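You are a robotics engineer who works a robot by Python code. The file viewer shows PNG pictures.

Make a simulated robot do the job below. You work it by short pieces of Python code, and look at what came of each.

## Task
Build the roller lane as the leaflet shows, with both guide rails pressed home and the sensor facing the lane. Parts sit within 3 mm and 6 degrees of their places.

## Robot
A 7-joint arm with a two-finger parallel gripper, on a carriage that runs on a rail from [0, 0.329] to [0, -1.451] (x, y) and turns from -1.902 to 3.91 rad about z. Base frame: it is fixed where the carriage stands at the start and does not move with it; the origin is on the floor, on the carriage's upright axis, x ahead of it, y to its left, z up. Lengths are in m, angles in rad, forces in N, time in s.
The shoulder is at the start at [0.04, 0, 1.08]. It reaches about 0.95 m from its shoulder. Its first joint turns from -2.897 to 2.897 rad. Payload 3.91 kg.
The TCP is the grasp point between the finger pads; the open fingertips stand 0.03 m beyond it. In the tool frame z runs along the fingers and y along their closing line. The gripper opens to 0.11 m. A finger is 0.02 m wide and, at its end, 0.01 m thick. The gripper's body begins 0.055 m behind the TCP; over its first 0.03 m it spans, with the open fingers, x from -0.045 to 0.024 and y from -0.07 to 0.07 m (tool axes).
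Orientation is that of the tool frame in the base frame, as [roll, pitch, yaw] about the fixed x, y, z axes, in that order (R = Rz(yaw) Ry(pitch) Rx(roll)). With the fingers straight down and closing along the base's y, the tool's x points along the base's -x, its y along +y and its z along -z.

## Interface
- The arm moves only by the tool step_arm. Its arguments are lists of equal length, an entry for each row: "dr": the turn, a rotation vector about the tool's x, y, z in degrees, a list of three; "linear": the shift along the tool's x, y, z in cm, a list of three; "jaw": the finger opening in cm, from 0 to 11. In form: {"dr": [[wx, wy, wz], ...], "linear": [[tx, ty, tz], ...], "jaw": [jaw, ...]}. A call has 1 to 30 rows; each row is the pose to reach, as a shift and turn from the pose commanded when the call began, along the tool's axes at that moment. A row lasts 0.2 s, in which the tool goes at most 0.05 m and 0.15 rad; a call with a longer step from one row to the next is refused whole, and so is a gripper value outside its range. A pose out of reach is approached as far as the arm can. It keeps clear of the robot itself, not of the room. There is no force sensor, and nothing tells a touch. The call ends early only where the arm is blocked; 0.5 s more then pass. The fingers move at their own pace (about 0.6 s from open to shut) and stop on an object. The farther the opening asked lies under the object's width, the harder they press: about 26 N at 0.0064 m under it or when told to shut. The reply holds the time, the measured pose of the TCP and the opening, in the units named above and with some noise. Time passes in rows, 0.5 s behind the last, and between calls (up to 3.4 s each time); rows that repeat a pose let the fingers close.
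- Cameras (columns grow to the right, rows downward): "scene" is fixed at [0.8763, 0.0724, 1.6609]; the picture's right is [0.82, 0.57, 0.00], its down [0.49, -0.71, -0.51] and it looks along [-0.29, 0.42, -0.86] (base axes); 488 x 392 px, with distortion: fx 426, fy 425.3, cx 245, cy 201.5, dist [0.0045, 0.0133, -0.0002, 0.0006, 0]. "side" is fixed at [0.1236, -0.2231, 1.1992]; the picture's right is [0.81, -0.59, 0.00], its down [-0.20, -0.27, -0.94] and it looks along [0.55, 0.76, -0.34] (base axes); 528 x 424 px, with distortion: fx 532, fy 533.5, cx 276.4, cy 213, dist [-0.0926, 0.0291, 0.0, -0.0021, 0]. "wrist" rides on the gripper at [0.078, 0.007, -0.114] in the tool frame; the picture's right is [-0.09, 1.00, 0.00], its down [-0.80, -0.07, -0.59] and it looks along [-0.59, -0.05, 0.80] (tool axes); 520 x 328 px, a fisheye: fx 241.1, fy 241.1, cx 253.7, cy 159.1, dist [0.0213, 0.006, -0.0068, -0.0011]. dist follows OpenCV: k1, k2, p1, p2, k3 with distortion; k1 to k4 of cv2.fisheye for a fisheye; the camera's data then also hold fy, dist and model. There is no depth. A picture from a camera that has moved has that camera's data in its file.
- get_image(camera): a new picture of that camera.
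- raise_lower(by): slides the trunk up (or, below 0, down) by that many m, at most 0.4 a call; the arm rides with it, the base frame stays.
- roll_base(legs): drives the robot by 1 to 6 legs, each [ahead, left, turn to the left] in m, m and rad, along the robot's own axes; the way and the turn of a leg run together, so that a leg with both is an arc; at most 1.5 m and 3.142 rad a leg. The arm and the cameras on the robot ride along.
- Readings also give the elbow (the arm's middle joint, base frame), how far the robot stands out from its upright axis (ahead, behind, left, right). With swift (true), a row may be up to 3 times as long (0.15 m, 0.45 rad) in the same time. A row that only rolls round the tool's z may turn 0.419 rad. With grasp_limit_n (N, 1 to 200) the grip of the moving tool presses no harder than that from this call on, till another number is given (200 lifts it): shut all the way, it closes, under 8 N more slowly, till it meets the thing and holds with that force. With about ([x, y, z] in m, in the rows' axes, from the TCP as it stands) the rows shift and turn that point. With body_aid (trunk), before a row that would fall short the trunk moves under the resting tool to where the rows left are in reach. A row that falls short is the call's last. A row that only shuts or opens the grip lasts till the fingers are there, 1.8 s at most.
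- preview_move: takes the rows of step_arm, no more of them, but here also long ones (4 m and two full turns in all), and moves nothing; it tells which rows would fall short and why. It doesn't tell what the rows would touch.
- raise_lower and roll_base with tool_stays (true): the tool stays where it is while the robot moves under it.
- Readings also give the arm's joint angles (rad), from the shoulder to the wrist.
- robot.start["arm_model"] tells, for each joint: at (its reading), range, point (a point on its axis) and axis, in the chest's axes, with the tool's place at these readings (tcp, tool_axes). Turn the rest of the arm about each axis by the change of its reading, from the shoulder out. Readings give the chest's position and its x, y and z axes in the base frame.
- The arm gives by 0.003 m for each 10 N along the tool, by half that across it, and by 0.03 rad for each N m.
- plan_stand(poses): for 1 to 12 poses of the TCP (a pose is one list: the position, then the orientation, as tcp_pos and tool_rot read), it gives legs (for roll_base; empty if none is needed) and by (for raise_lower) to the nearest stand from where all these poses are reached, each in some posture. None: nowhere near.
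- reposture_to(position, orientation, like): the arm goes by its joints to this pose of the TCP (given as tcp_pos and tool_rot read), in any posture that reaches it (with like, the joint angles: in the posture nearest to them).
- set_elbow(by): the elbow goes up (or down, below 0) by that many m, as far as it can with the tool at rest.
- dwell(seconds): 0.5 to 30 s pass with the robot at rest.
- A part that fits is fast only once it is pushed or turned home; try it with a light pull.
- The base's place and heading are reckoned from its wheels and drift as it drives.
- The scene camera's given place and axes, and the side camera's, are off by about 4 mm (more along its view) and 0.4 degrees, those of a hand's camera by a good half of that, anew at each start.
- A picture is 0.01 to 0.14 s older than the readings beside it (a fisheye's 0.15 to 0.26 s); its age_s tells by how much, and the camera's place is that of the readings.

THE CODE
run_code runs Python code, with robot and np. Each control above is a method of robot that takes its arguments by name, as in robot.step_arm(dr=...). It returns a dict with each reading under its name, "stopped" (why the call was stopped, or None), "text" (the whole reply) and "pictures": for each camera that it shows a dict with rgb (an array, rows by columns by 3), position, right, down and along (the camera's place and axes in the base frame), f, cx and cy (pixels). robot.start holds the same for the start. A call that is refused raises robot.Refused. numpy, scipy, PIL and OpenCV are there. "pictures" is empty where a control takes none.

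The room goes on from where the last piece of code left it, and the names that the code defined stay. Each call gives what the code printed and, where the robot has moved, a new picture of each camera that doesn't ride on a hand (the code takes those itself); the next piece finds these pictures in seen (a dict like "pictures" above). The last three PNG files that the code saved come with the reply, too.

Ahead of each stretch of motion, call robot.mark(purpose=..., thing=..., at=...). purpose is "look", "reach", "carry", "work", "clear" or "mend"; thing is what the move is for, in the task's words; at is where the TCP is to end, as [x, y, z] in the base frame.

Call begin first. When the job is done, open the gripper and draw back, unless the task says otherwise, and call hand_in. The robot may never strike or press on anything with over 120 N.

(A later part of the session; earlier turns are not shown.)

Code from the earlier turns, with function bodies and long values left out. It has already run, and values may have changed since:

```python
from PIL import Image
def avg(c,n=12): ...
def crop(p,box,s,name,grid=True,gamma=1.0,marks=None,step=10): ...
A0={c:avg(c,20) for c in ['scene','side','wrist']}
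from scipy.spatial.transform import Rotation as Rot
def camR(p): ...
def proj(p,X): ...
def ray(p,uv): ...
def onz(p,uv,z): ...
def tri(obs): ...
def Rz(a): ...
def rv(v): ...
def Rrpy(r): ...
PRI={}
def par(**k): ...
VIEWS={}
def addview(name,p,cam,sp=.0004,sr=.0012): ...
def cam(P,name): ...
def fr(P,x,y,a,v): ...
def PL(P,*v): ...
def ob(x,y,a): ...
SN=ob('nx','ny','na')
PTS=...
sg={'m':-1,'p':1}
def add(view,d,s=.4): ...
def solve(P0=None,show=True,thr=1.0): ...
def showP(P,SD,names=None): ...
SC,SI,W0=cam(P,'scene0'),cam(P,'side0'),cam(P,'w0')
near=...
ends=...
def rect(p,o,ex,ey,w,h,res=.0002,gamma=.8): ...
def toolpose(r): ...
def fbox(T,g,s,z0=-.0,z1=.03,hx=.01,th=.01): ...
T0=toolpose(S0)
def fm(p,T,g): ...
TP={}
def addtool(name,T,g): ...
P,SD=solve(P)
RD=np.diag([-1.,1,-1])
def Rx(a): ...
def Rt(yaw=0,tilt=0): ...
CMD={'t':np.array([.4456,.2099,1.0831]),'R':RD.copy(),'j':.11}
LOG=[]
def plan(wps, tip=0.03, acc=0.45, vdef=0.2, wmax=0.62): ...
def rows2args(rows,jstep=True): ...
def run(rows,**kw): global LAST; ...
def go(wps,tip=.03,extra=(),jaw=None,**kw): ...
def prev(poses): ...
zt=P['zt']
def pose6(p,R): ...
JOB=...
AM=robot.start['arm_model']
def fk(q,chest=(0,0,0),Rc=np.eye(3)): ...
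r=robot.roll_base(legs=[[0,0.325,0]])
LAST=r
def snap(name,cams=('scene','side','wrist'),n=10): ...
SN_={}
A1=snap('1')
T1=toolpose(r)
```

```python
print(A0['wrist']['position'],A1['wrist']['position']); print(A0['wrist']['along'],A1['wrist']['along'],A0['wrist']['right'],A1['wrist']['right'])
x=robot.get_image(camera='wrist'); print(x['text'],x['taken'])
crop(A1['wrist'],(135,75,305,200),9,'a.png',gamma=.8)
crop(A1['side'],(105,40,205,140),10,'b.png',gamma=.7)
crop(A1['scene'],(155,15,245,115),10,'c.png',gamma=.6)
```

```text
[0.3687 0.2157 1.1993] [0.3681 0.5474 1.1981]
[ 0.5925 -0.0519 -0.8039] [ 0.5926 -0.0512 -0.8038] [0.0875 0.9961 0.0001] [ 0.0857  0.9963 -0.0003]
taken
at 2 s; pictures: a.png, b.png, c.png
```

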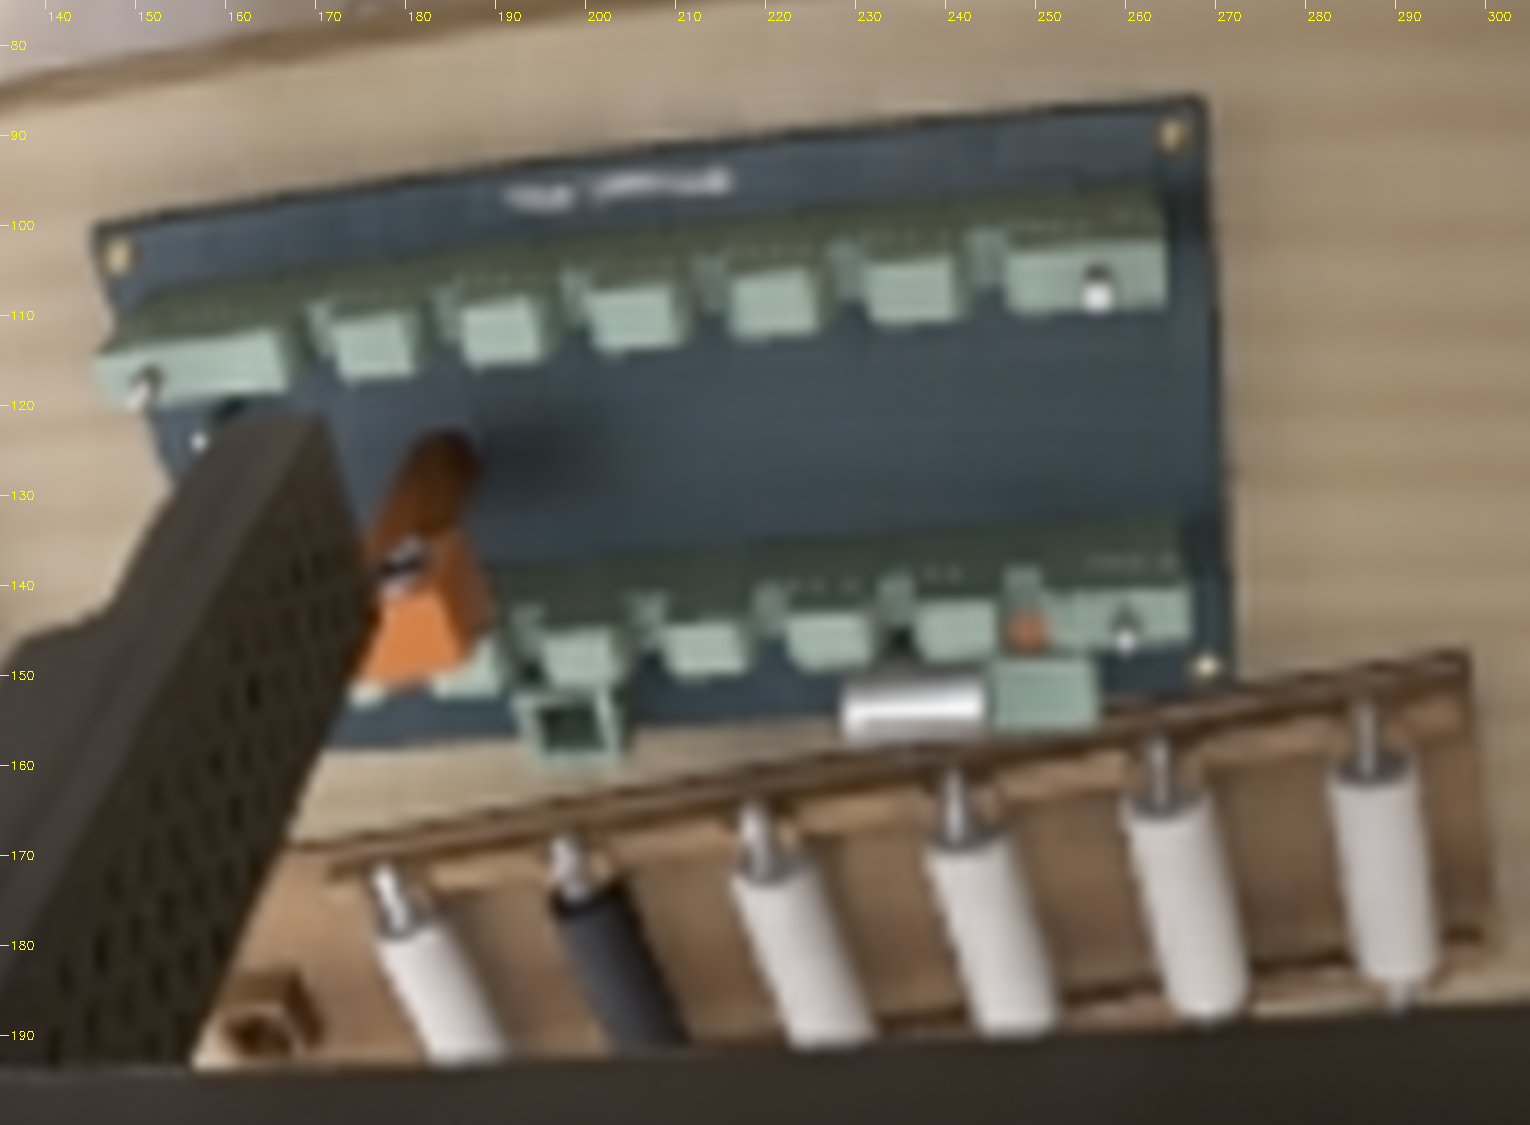

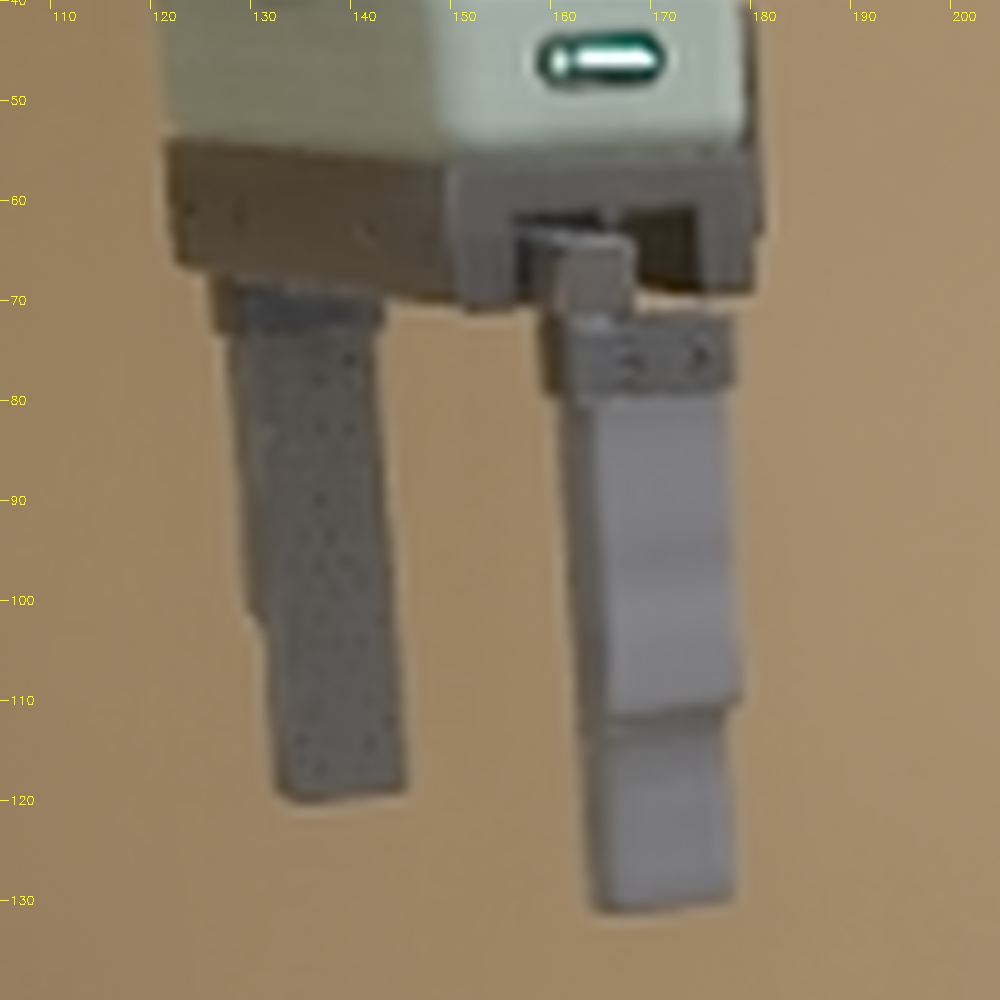

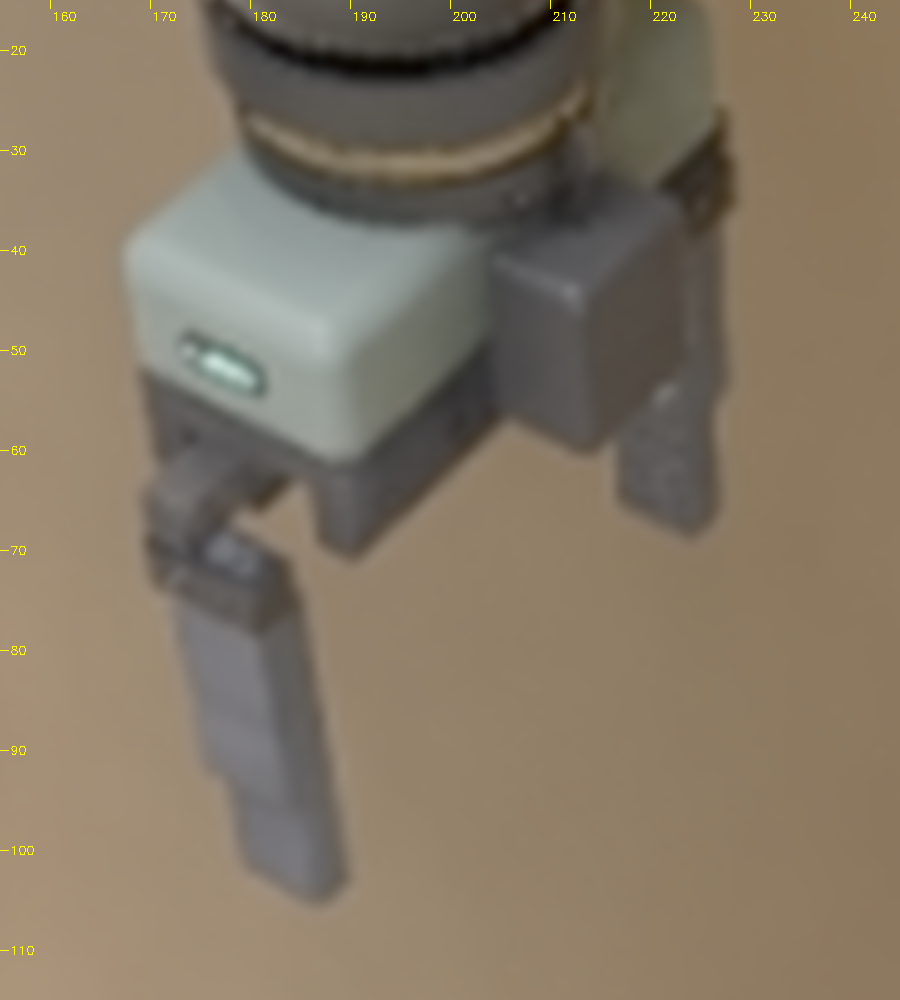

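```python
CMD['t']=np.array([.4455,.5402,1.0833]); SN_['1']['cmd']=dict(CMD)
SN_['0']=dict(pics=A0,r=robot.start,cmd=dict(t=np.array([.4456,.2099,1.0833]),R=RD.copy(),j=.11))
pS=np.array([P['nx'],P['ny'],zt+.106])
robot.mark(purpose='reach',thing='sensor',at=list(pS+[0,0,-.015]))
go([dict(p=pS+[0,0,.045],R=Rt(.075),j=.064,b=.045),dict(p=pS)])
A2=snap('2')
crop(A2['wrist'],(60,0,460,210),4,'a.png',step=20,gamma=.8)
```

```text
rows 10 t=4.8 stopped=None tcp=[0.568  0.4025 0.9367] err(mm)=[-0.4  1.9 -0.2] rot err(mrad)=[3.4 3.3 1.6] grip=0.0641 q=[-0.106, 0.616, 0.035, 1.733, -0.026, 0.796, 0.077] chest=[0.0001, 0.3306, 1.0792]
at 5 s; pictures: scene, side, a.png
```

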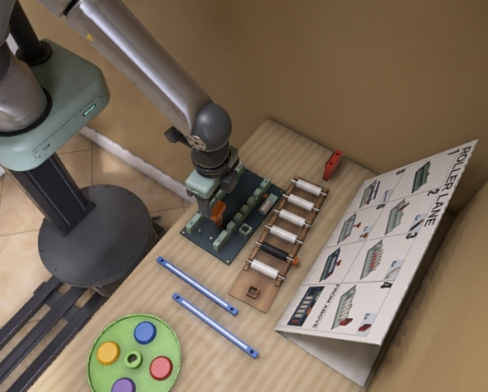

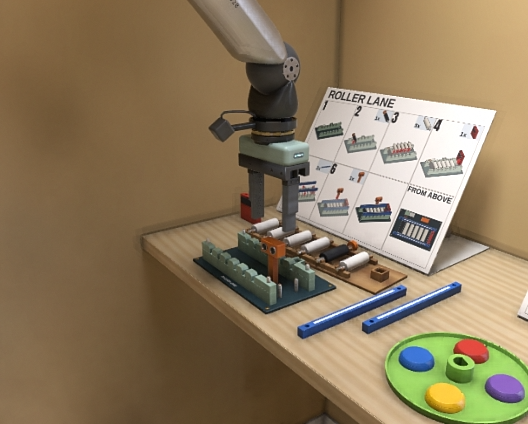

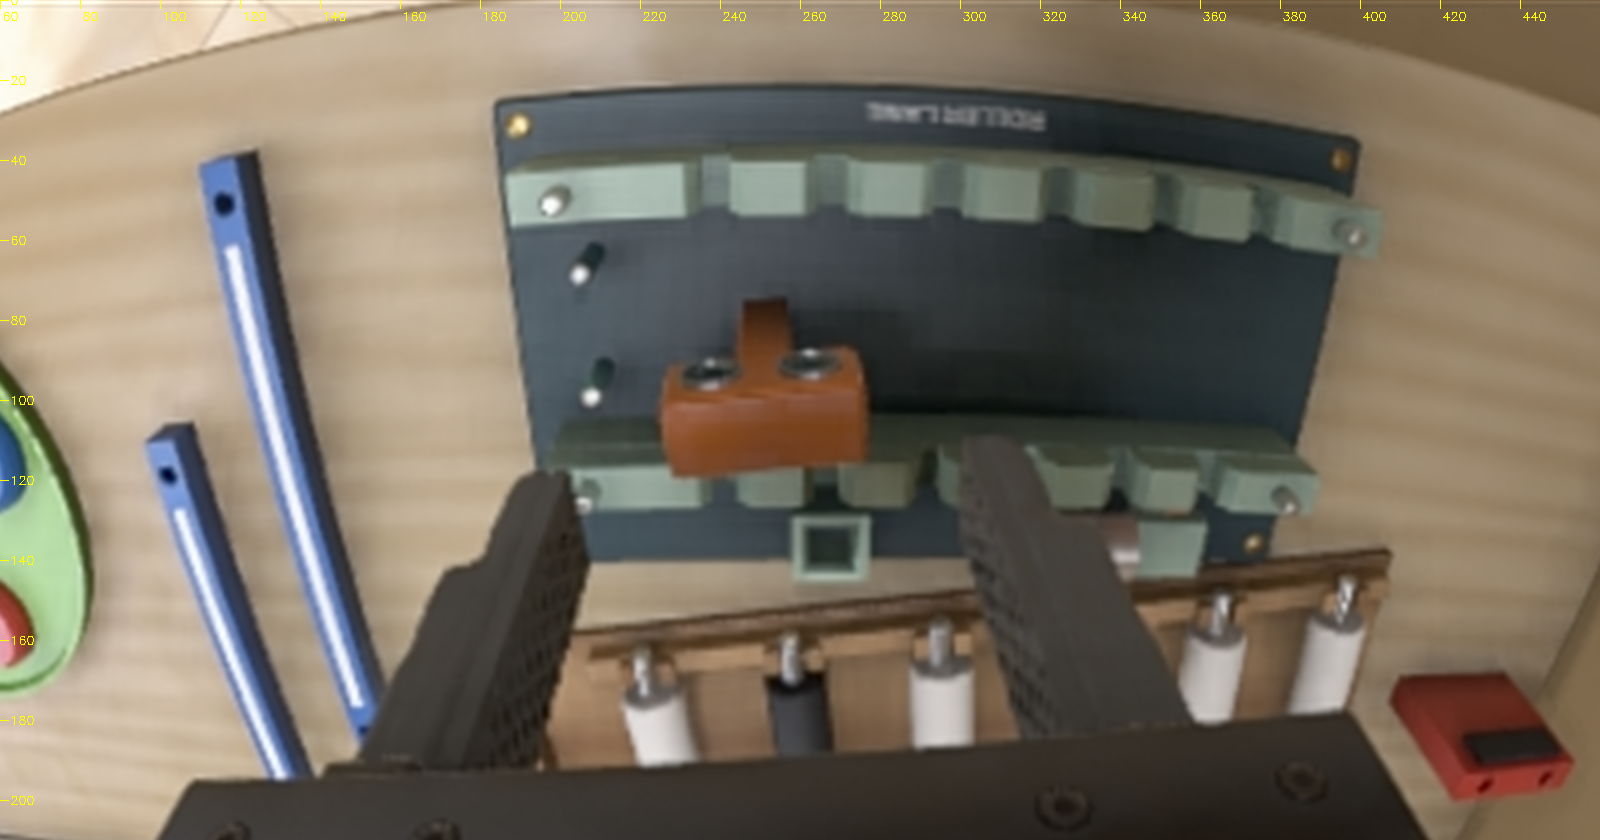

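```python
crop(A2['wrist'],(175,18,305,150),11,'a.png',gamma=.7)
crop(A2['wrist'],(290,18,460,205),8,'b.png',gamma=.7)
a=crop(A2['side'],(232,160,312,262),10,None,gamma=.7); b=crop(A2['scene'],(175,165,255,267),10,None,gamma=.6)
Image.fromarray(np.hstack([a,b])).save('c.png')
T2=toolpose(LAST); print(T2[1].T@(A2['wrist']['position']-T2[0]), T2[1].T@camR(A2['wrist']))
for k in '012':
    r=SN_[k]['r']; t,R,_=fk(r['joint angles'],np.array(r['chest position']),np.array(r['chest axes']).T); print(k,(t-r['tcp_pos'])*1000,Rot.from_matrix(R@Rrpy(r['tool_rot']).T).as_rotvec()*1000)
```

```text
[ 0.0777  0.0071 -0.1155] [[-0.0874 -0.8013 -0.5918]
 [ 0.9962 -0.0684 -0.0544]
 [ 0.0031 -0.5943  0.8042]]
0 [ 0.2802 -0.7095 -0.379 ] [-1.4102  1.5882  0.7461]
1 [ 0.3499 -0.5198 -1.4999] [-1.5126  1.586  -0.1539]
2 [ 0.1052 -0.7161  0.1958] [-2.0551 -0.2301  0.3375]
at 5 s; pictures: a.png, b.png, c.png
```

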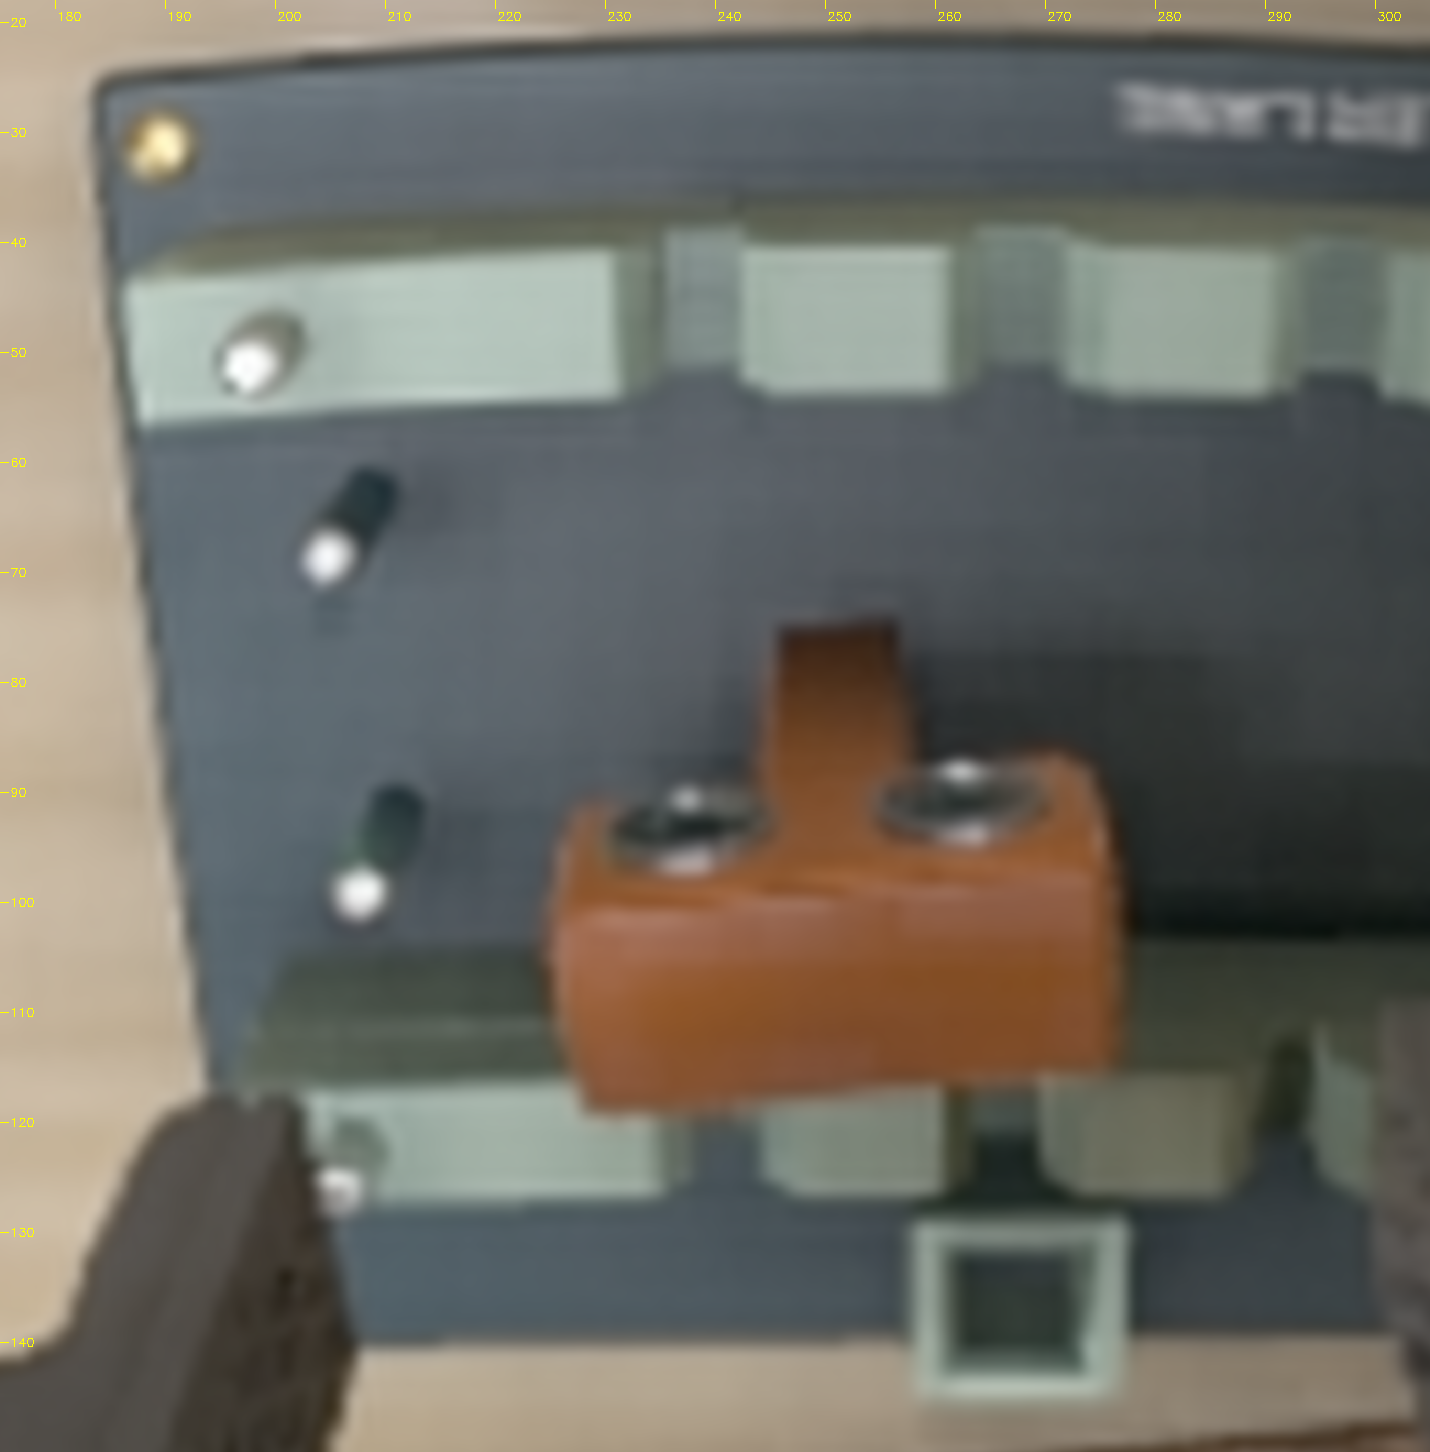

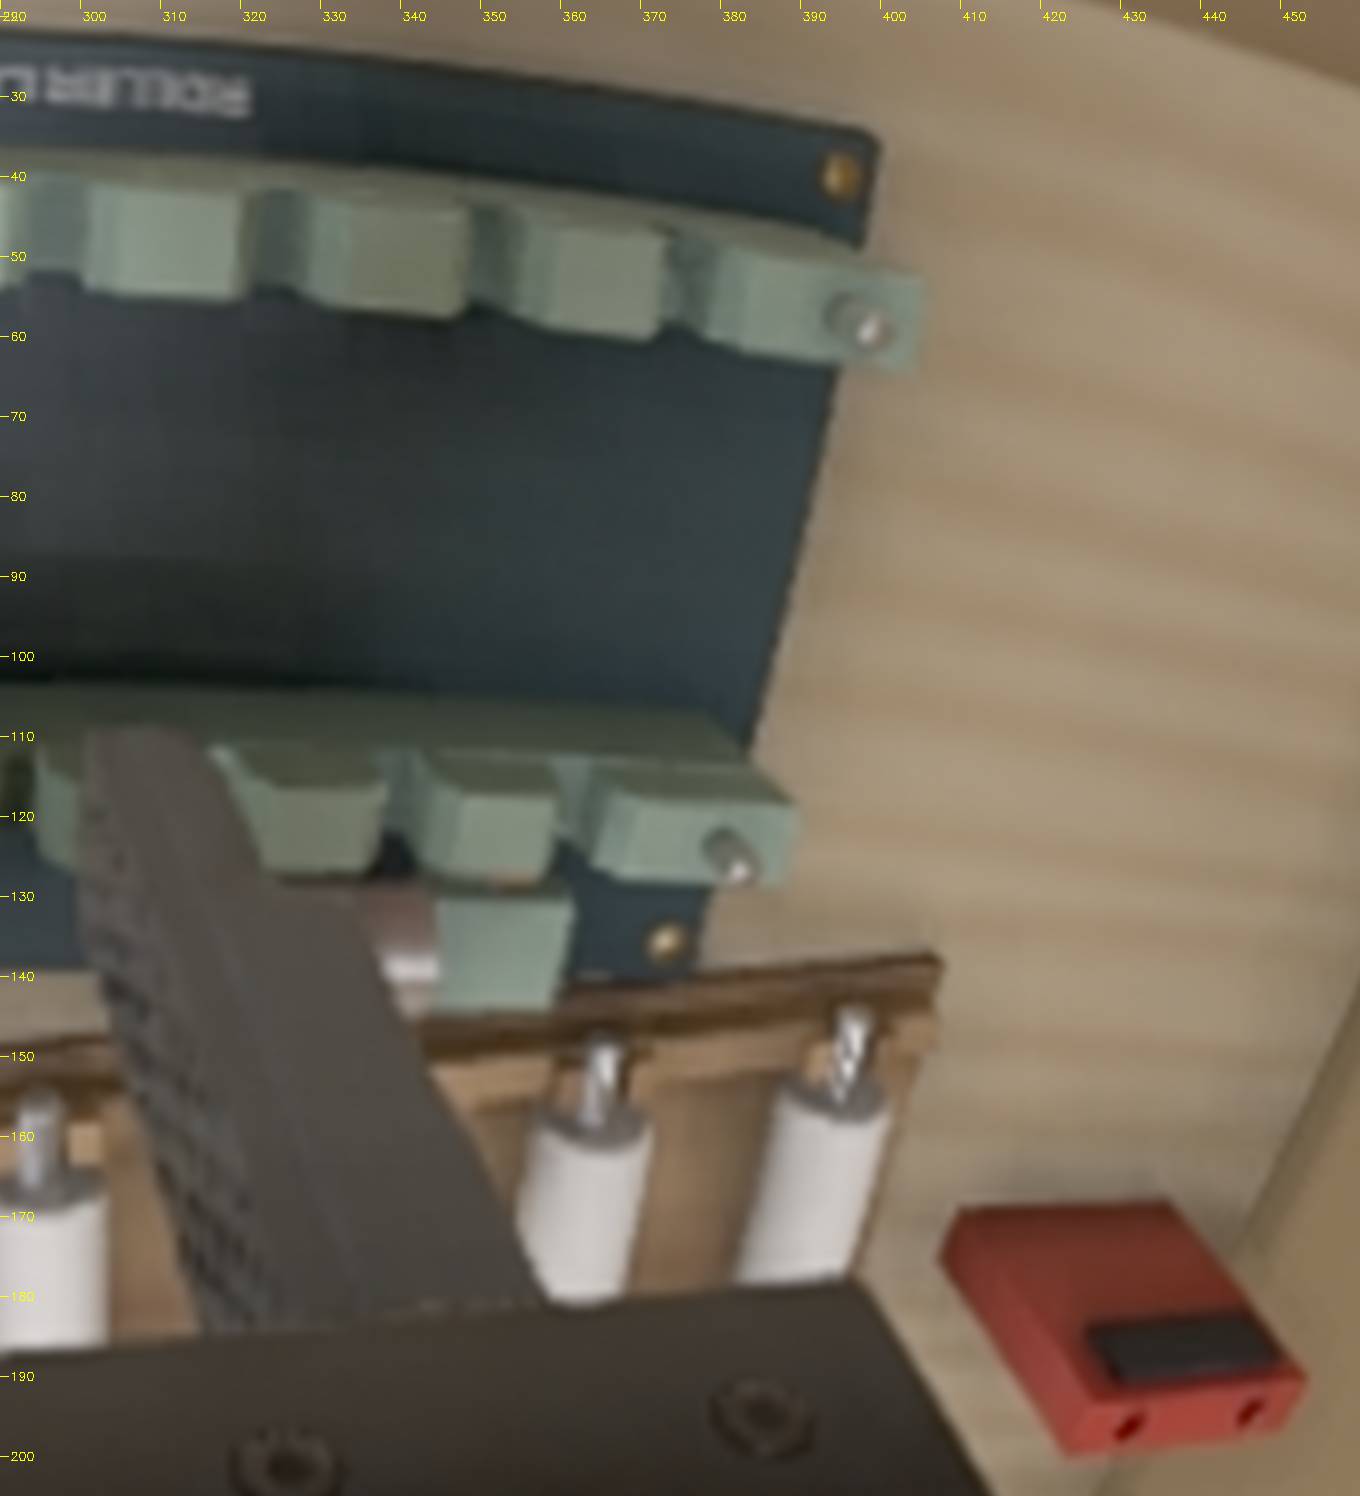

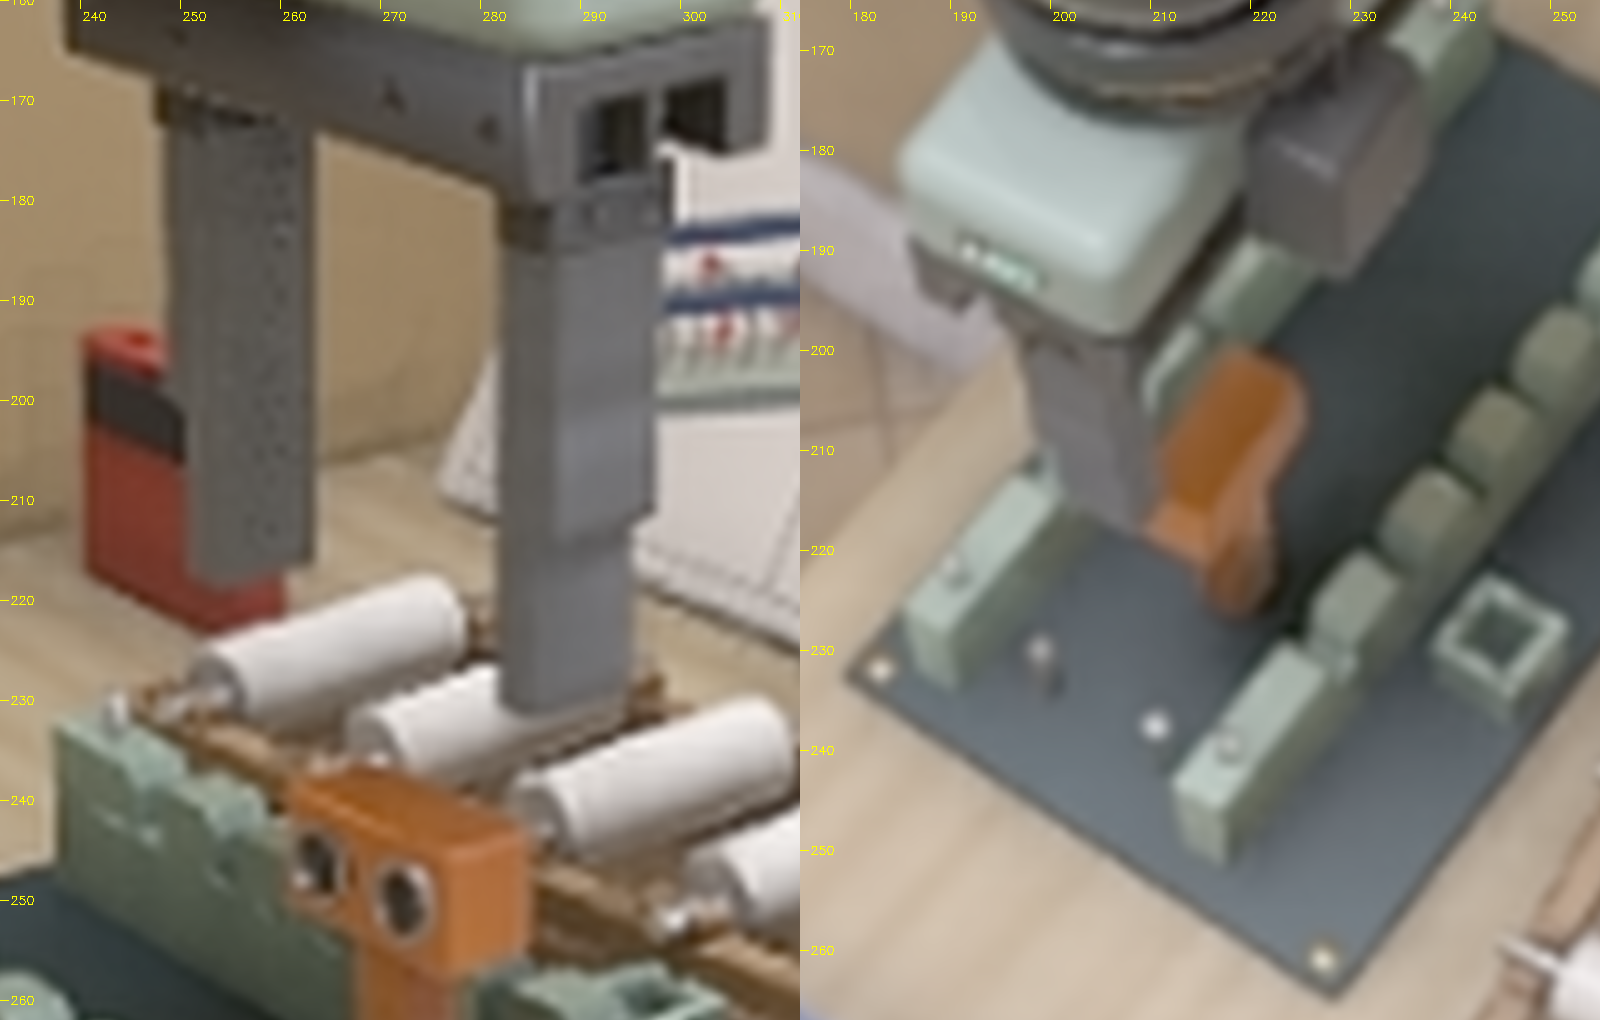

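```python
HE_t=np.array([.0772,.0068,-.1153]); HE_R=Rot.from_matrix(np.array([[-0.0872,-0.8014,-0.5918],[0.9962,-0.0694,-0.0529],[0.0012,-0.5941,0.8044]])).as_matrix()
for k in list(PRI):
    if k[0]=='w' and k[1].isdigit(): del PRI[k]
par(bx=(0,.0005),by=(0,.002),ba=(0,.002))
STOP={}
def toolprior(s):
    r=s['r']; t,R=toolpose(r); t2,R2,_=fk(r['joint angles'],np.array(r['chest position']),np.array(r['chest axes']).T)
    ts=[t,t,t2]; Rs=[R,R,R2]
    if 'wrist' in s['pics']:
        w=s['pics']['wrist']; R3=camR(w)@HE_R.T; ts+=[w['position']-R@HE_t]*2; Rs+=[R3]*2
    return np.mean(ts,0),Rot.from_matrix(np.array(Rs)).mean().as_matrix()
def addstop(k,sp=.0004,sr=.001):
    s=SN_[k]; STOP[k]=toolprior(s)+(s['r']['grip_width'],)
    for i in range(3): PRI[f'w{k}_t{i}']=(0,sp); PRI[f'w{k}_r{i}']=(0,sr)
    for c,p in s['pics'].items():
        q=dict(p); q['R0']=camR(p); q['pos0']=np.array(p['position']); q['cam']=c; q['stop']=k
        VIEWS[('w' if c=='wrist' else c)+k]=q
def tool(P,k):
    t,R,g=STOP[k]
    t=t+[P.get(f'w{k}_t{i}',0) for i in range(3)]; R=rv([P.get(f'w{k}_r{i}',0) for i in range(3)])@R
    if k=='0': B=Rz(P['ba']); t=B@t+[P['bx'],P['by'],0]; R=B@R
    return t,R
def cam(P,name):
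    q=VIEWS[name]; c=q['cam']; t=np.array([P[f'{c}_t{i}'] for i in range(3)]); r=np.array([P[f'{c}_r{i}'] for i in range(3)])
    o=dict(q)
    if c=='wrist':
        tt,R=tool(P,q['stop']); o['R']=R@HE_R@rv(r); o['position']=tt+R@(HE_t+HE_R@t)
    else: o['R']=q['R0']@rv(r); o['position']=q['pos0']+q['R0']@t
    return o
def addfing(k):
    for s in 'mp':
        for a in 'mp':
            for io,y in(('i',0),('o',.0093)):
                def F(P,s=s,a=a,y=y):
                    t,R=tool(P,k)
                    return t+R@np.array([sg[a]*(P['fhx']-(.0005 if y else 0)),sg[s]*(STOP[k][2]/2+P['fg']+y),P['ftz']-(.0007 if y else 0)])
                PTS[f'F{k}{s}{a}{io}']=F
for k in '012': addstop(k); addfing(k)
par(npx=(0,.003),npw=(.006,.002),hr=(.0175,.003),n0=(.073,.003),npit=(.026,.001),ntw=(.006,.002),si=(.007,.002))
RP={1:(.687,.594),2:(.692,.549),3:(.698,.502),4:(.7035,.457),5:(.709,.411),6:(.715,.366)}
for i,(x,y) in RP.items():
    PRI[f'R{i}x']=(x,.005);PRI[f'R{i}y']=(y,.005);PRI[f'R{i}a']=(.122,.012)
    for a in 'mp':
        PTS[f'R{i}{a}']=lambda P,i=i,a=a:fr(P,f'R{i}x',f'R{i}y',f'R{i}a',[sg[a]*.0447,0,P['hr']])
        for w in 'mp':
            for b in 'mp': PTS[f'n{i}{w}{a}{b}']=lambda P,i=i,a=a,w=w,b=b:PL(P,sg[w]*P['wx']+sg[a]*P['ww'],P['n0']-(i-1)*P['npit']+sg[b]*P['ntw'],P['hw'])
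for b in 'mp':
    PTS[f'Np{b}']=lambda P,b=b:SN(P,P['npx']-P['npw'],sg[b]*P['npw'],P['hp'])
add('scene0',{f'R{i}{a}':e[j] for i,e in ends.items() for j,a in enumerate('mp') if (i,a)!=(5,'p')},.4)
add('side0',{f'R{i}m':v[1] for i,v in near.items()},.4)
add('w1',dict(S1=(148,103.5),S4=(265.1,89.8),S3=(269,148.9),P1=(150.2,119.4),P3=(256.9,108),P4=(260,146),Q1=(157.1,124),Wmmpt=(264.6,101.6),Wmppt=(264.6,108.9),Wpmpt=(267,140.2),Wpppt=(267.2,145.8),Wmmmt=(145.2,114),
   Kmm=(191.8,152.2),Kpm=(194.4,160.6),Kpp=(205,160),R6m=(177.2,172),R5m=(197.4,168.6),R4m=(218.6,165),R3m=(241,161),R2m=(263.7,157.3),R1m=(286.7,153.4),A1=(112.7,115),B1=(110.3,150)),.4)
add('w2',dict(S1=(189.5,31.3),S4=(395.1,39.8),S3=(373.3,135.6),P1=(197.6,51.1),P2=(205.6,126),P3=(398.7,59),P4=(382.3,126.8),Q1=(204.7,68.6),Q2=(207.6,99),
   Wmmmt=(186.1,43.8),Wmpmt=(187.7,57),Wmmpt=(406,52.5),Wmppt=(404.2,64.6),Wpmpt=(389.8,118.3),Wpppt=(388,128.7),Wmmmb=(194,39),Wpmmb=(201.2,104),Wpmpb=(378.6,106.8),
   Kmm=(257.7,128.8),Kmp=(277.6,128.6),Kpp=(276.9,144.7),Kpm=(258.2,144.8),
   Npm=(227.8,119.3),Npp=(276.4,115.3),Nmm=(225.2,101.3),Nmp=(276.6,97.2),Nmmb=(227,91),Nmpb=(273.5,86.3),
   RH1=(431.1,196.2),RH2=(446.4,194.5),Eppt=(453.4,190.2),Epmt=(449.7,196.6),Emmt=(423.3,200.2),Empt=(426.6,193.2),Eppb=(436.2,168),Empb=(409.8,168.9),Emmb=(407.4,175),
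   R1m=(396.9,145),R2m=(365.7,149.3),R4m=(294.8,156),R5m=(257.5,159.6),R6m=(220.2,162.7),A1=(116,50.8),B1=(101.8,118.4),
   n6mmm=(230.7,40.5),n6mpm=(231.4,54.3),n6mpp=(244.5,54),n5mmm=(261.3,40.3),n5mpm=(261.2,53.8),n5mpp=(274.8,54.1),n5mmp=(275.5,40.5),n4mmm=(291.2,40.8),n4mpm=(290.3,54.3),n4mpp=(304,55),n6ppm=(235,126.8),n6ppp=(246.8,126.8),n5ppm=(260.8,126.7),n5ppp=(272.5,126.6),
   n1mmp=(384.7,49),n1mpp=(382.7,62),n2mmp=(360.3,45.7),n2mpp=(358.5,59),n1pmp=(370.2,117.7),n1ppp=(368,128.2),n2pmp=(348.3,116.6),n2ppp=(346.7,127.8)),.45)
# the sensor's post (the name Npm/Npp was the head's corner)
PTS['Npm']=lambda P:SN(P,P['nw'],-P['nl'],P['nh']);PTS['Npp']=lambda P:SN(P,P['nw'],P['nl'],P['nh'])
for b in 'mp': PTS[f'post{b}']=lambda P,b=b:SN(P,P['npx']-P['npw'],sg[b]*P['npw'],P['hp'])
add('w2',dict(postm=(245.7,74.9),postp=(256.6,74.2),F2mpi=(202.3,117.4),F2mmi=(207.6,141),F2ppi=(301,108.8),F2pmi=(299.7,133.5)),.5)
add('side1',dict(F1pmi=(145.6,119.3),F1ppo=(132.8,119.7),F1mpi=(164,130.7),F1mmo=(178.5,130.2)),.6)
add('side2',dict(F2pmi=(263.5,216.6),F2ppo=(250.8,217.3),F2ppi=(254,218.8),F2mpi=(281.5,230.2),F2mmo=(295,229.4)),.6)
add('scene1',dict(F1mmi=(190.2,103.5),F1mmo=(186.8,106),F1mpo=(179.5,102),F1pmi=(224.5,69.3),F1ppi=(216.7,64.8)),.6)
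import time;t_=time.time()
P,SD=solve(P); showP(P,SD); print(time.time()-t_)
for k in '012': print(k,(tool(P,k)[0]-SN_[k]['cmd']['t'])*1000,Rot.from_matrix(tool(P,k)[1]@SN_[k]['cmd']['R'].T).as_rotvec()*1000)
```

```text
rms 0.28447456435720286 [('side0', 'R4m', [-1.2, 0.2]), ('w0', 'F0mmi', [0.2, -1.3]), ('w2', 'Nmp', [-0.7, -1.1])]
scene_t0=-2.3±2.2; scene_r0=-0.8±2.3; scene_t1=-2.8±2.1; scene_r1=-5.3±2.5; scene_t2=0.6±1.8; scene_r2=1.4±1.6; side_t0=-1.3±1.3; side_r0=-1.5±1.2; side_t1=0.4±1.0; side_r1=-0.6±1.6; side_t2=-1.9±1.7; side_r2=0.1±1.2; wrist_t0=1.1±0.3; wrist_r0=-5.1±1.5; wrist_t1=-1.9±0.4; wrist_r1=0.5±1.4; wrist_t2=0.4±0.6; wrist_r2=-0.1±1.4; zt=800.1±0.8; px=564.2±0.4; py=448.1±0.4; pa=0.5±1.7; hp=5.6±0.4; wx=36.9±0.1; ww=6.2±0.1; hw=37.1±0.4; wl=103.8±0.3; pl=91.8±0.2; hpin=45.2±0.4; qx=16.0±0.2; qy=-91.1±0.3; hq=27.1±0.5; sx=63.9±0.3; sy=-30.0±0.2; so=10.6±0.2; hs=23.2±0.5; scx0=-51.0±0.3; scx1=71.7±0.4; scy=107.9±0.3; hsc=5.4±0.4; rAx=613.8±0.5; rAy=258.4±0.6; rAa=-0.4±2.4; rBx=693.1±0.7; rBy=214.1±0.7; rBa=-9.1±2.4; rl=103.4±0.4; rw=5.9±0.2; rh=13.0±0.3; ex=703.4±0.8; ey=673.4±0.9; ea=1581.7±9.1; eh=55.1±0.4; el=28.7±0.3; ew=6.5±0.3; tx=720.1±0.7; ty=312.2±0.7; ta=98.6±22.7; to=10.7±0.3; th=18.6±0.6; nx=567.8±0.4; ny=401.3±0.4; na=82.6±7.5; nh=78.2±0.5; nl=19.8±0.2; nw=8.3±0.2; nhh=20.8±0.6; fg=0.8±0.2; ftz=30.0±0.5; fhx=9.7±0.1; bx=-0.1±0.4; by=0.3±0.9; ba=1.2±1.2; npx=-0.0±0.6; npw=5.7±0.4; hr=16.4±0.4; n0=72.8±0.3; npit=26.2±0.1; ntw=6.0±0.1; si=7.0±2.0; R1x=686.8±0.7; R1y=594.9±0.8; R1a=127.7±9.1; R2x=692.7±0.8; R2y=549.2±0.7; R2a=122.9±8.9; R3x=697.3±0.8; R3y=503.4±0.8; R3a=121.0±9.1; R4x=703.6±0.7; R4y=457.7±0.6; R4a=123.7±8.5; R5x=708.9±0.7; R5y=411.7±0.8; R5a=121.8±11.9; R6x=713.8±0.7; R6y=366.2±0.6; R6a=121.0±8.2
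3.349205255508423
0 [-0.2932  0.4187 -0.2382] [ 0.5233 -0.1706  1.1936]
1 [-0.319   0.5413 -0.4919] [ 0.4545 -1.1356  1.4888]
2 [-0.5963  1.5238  0.2199] [1.7869 2.7337 1.9112]
at 5 s; pictures: none, as the robot has not moved
```

```python
zt=P['zt']
BIAS=np.array([-.0004,.0009,0.])
pg=np.array([P['nx'],P['ny'],zt+.0615])
robot.mark(purpose='reach',thing='sensor',at=list(pg+[0,0,.03]))
go([dict(p=pg-BIAS+[0,0,.02],R=Rt(P['na']-.002),j=.054,b=.008),dict(p=pg-BIAS,v=.07)],extra=[.032])
A3=snap('3')
a=crop(A3['wrist'],(180,40,330,200),6,None,gamma=.7); b=crop(A3['side'],(240,205,310,301),10,None,gamma=.7)
Image.fromarray(np.hstack([a,b])).save('a.png')
```

```text
rows 5 t=6.5 stopped=None tcp=[0.5682 0.4024 0.8919] err(mm)=[-0.   2.   0.3] rot err(mrad)=[2.2 5.2 5. ] grip=0.0391 q=[-0.106, 0.696, 0.033, 1.745, -0.031, 0.707, 0.072] chest=[0.0002, 0.3306, 1.0792]
at 7 s; pictures: scene, side, a.png
```

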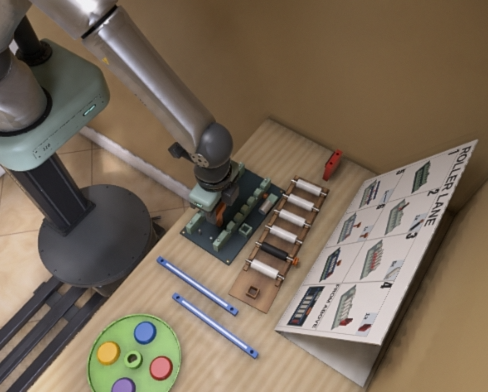

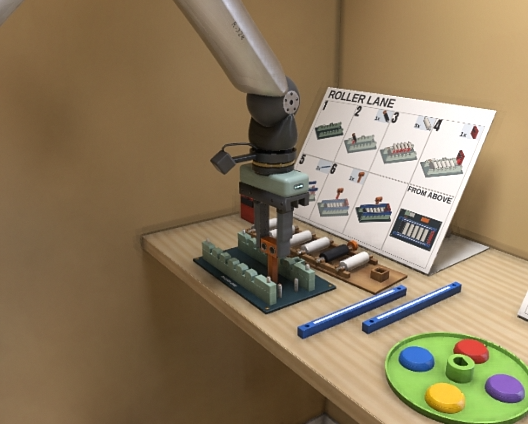

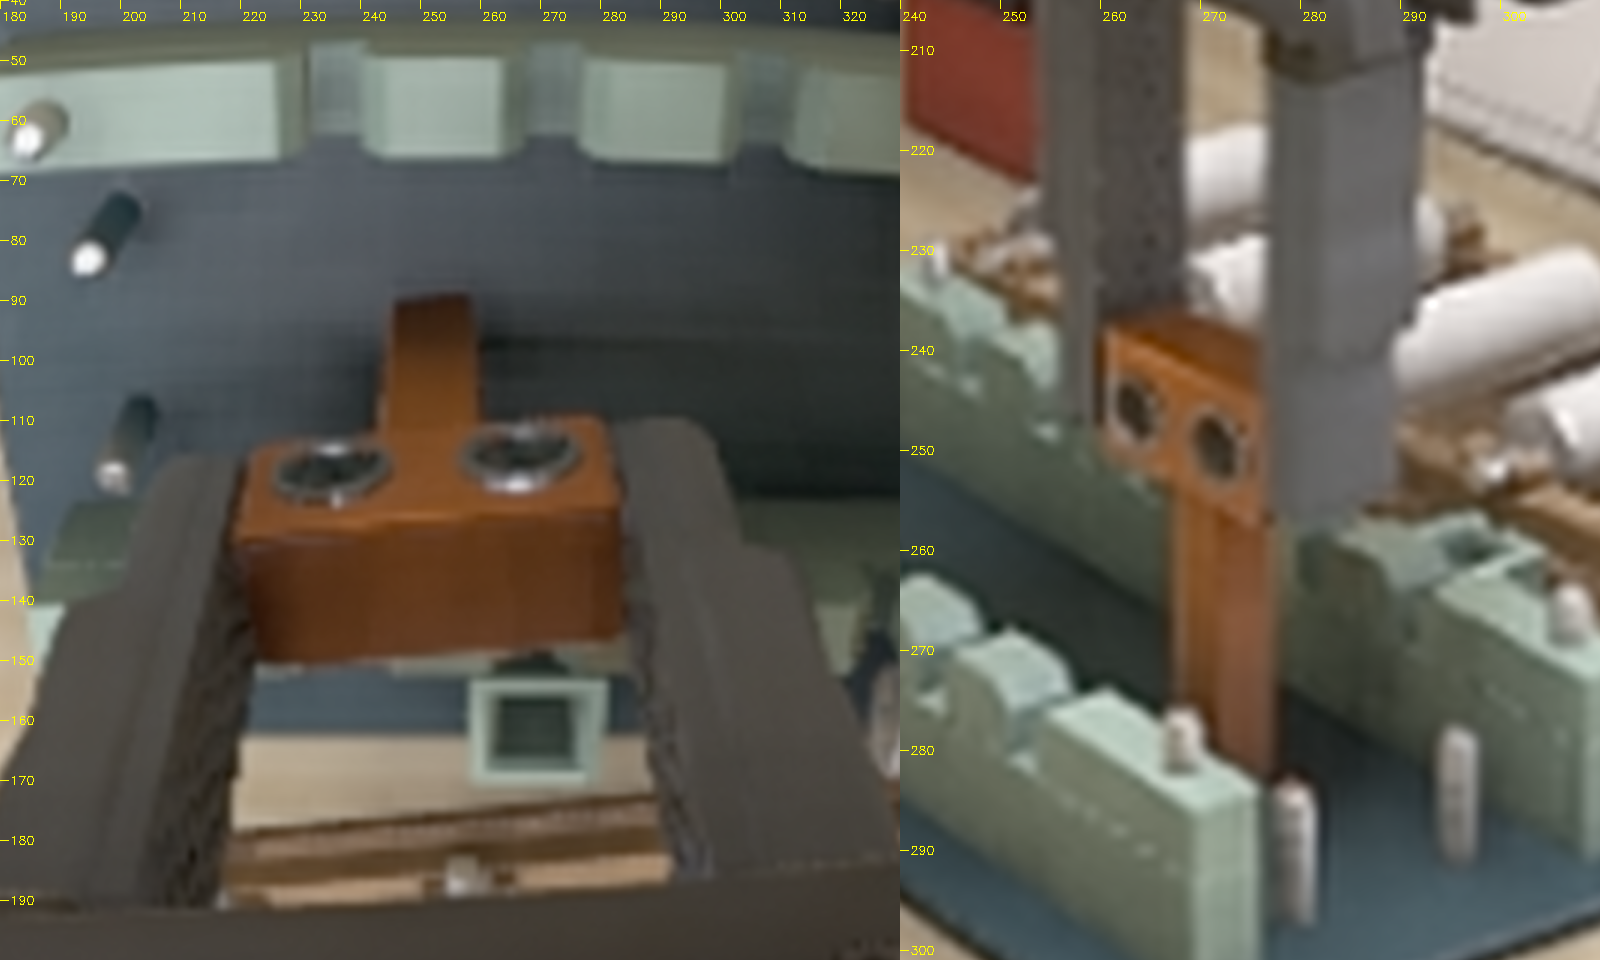

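```python
BIAS=np.array([-.0004,.0013,0.])
ph=np.array([P['tx'],P['ty'],zt+.0825])-BIAS
robot.mark(purpose='carry',thing='sensor',at=[P['tx'],P['ty'],zt+.09])
c=pg-BIAS
go([dict(p=[c[0],c[1],zt+.125],b=.03,v=.14),dict(p=[ph[0],ph[1],zt+.125],R=Rt(.119),b=.04),dict(p=ph,v=.1)])
A4=snap('4')
a=crop(A4['wrist'],(200,60,310,165),8,None,gamma=.7); b=crop(A4['side'],(350,215,410,299),10,None,gamma=.7)
Image.fromarray(np.hstack([a,b])).save('a.png')
crop(A4['wrist'],(60,0,460,210),4,'b.png',step=20,gamma=.8)
```

```text
rows 10 t=8.9 stopped=None tcp=[0.7198 0.3128 0.9131] err(mm)=[-0.7  1.9  0.5] rot err(mrad)=[-1.7  0.8  0.6] grip=0.0388 q=[0.044, 1.014, 0.033, 1.033, -0.033, 1.096, -0.129] chest=[-0.0002, 0.3321, 1.0794]
at 9 s; pictures: scene, side, a.png, b.png
```

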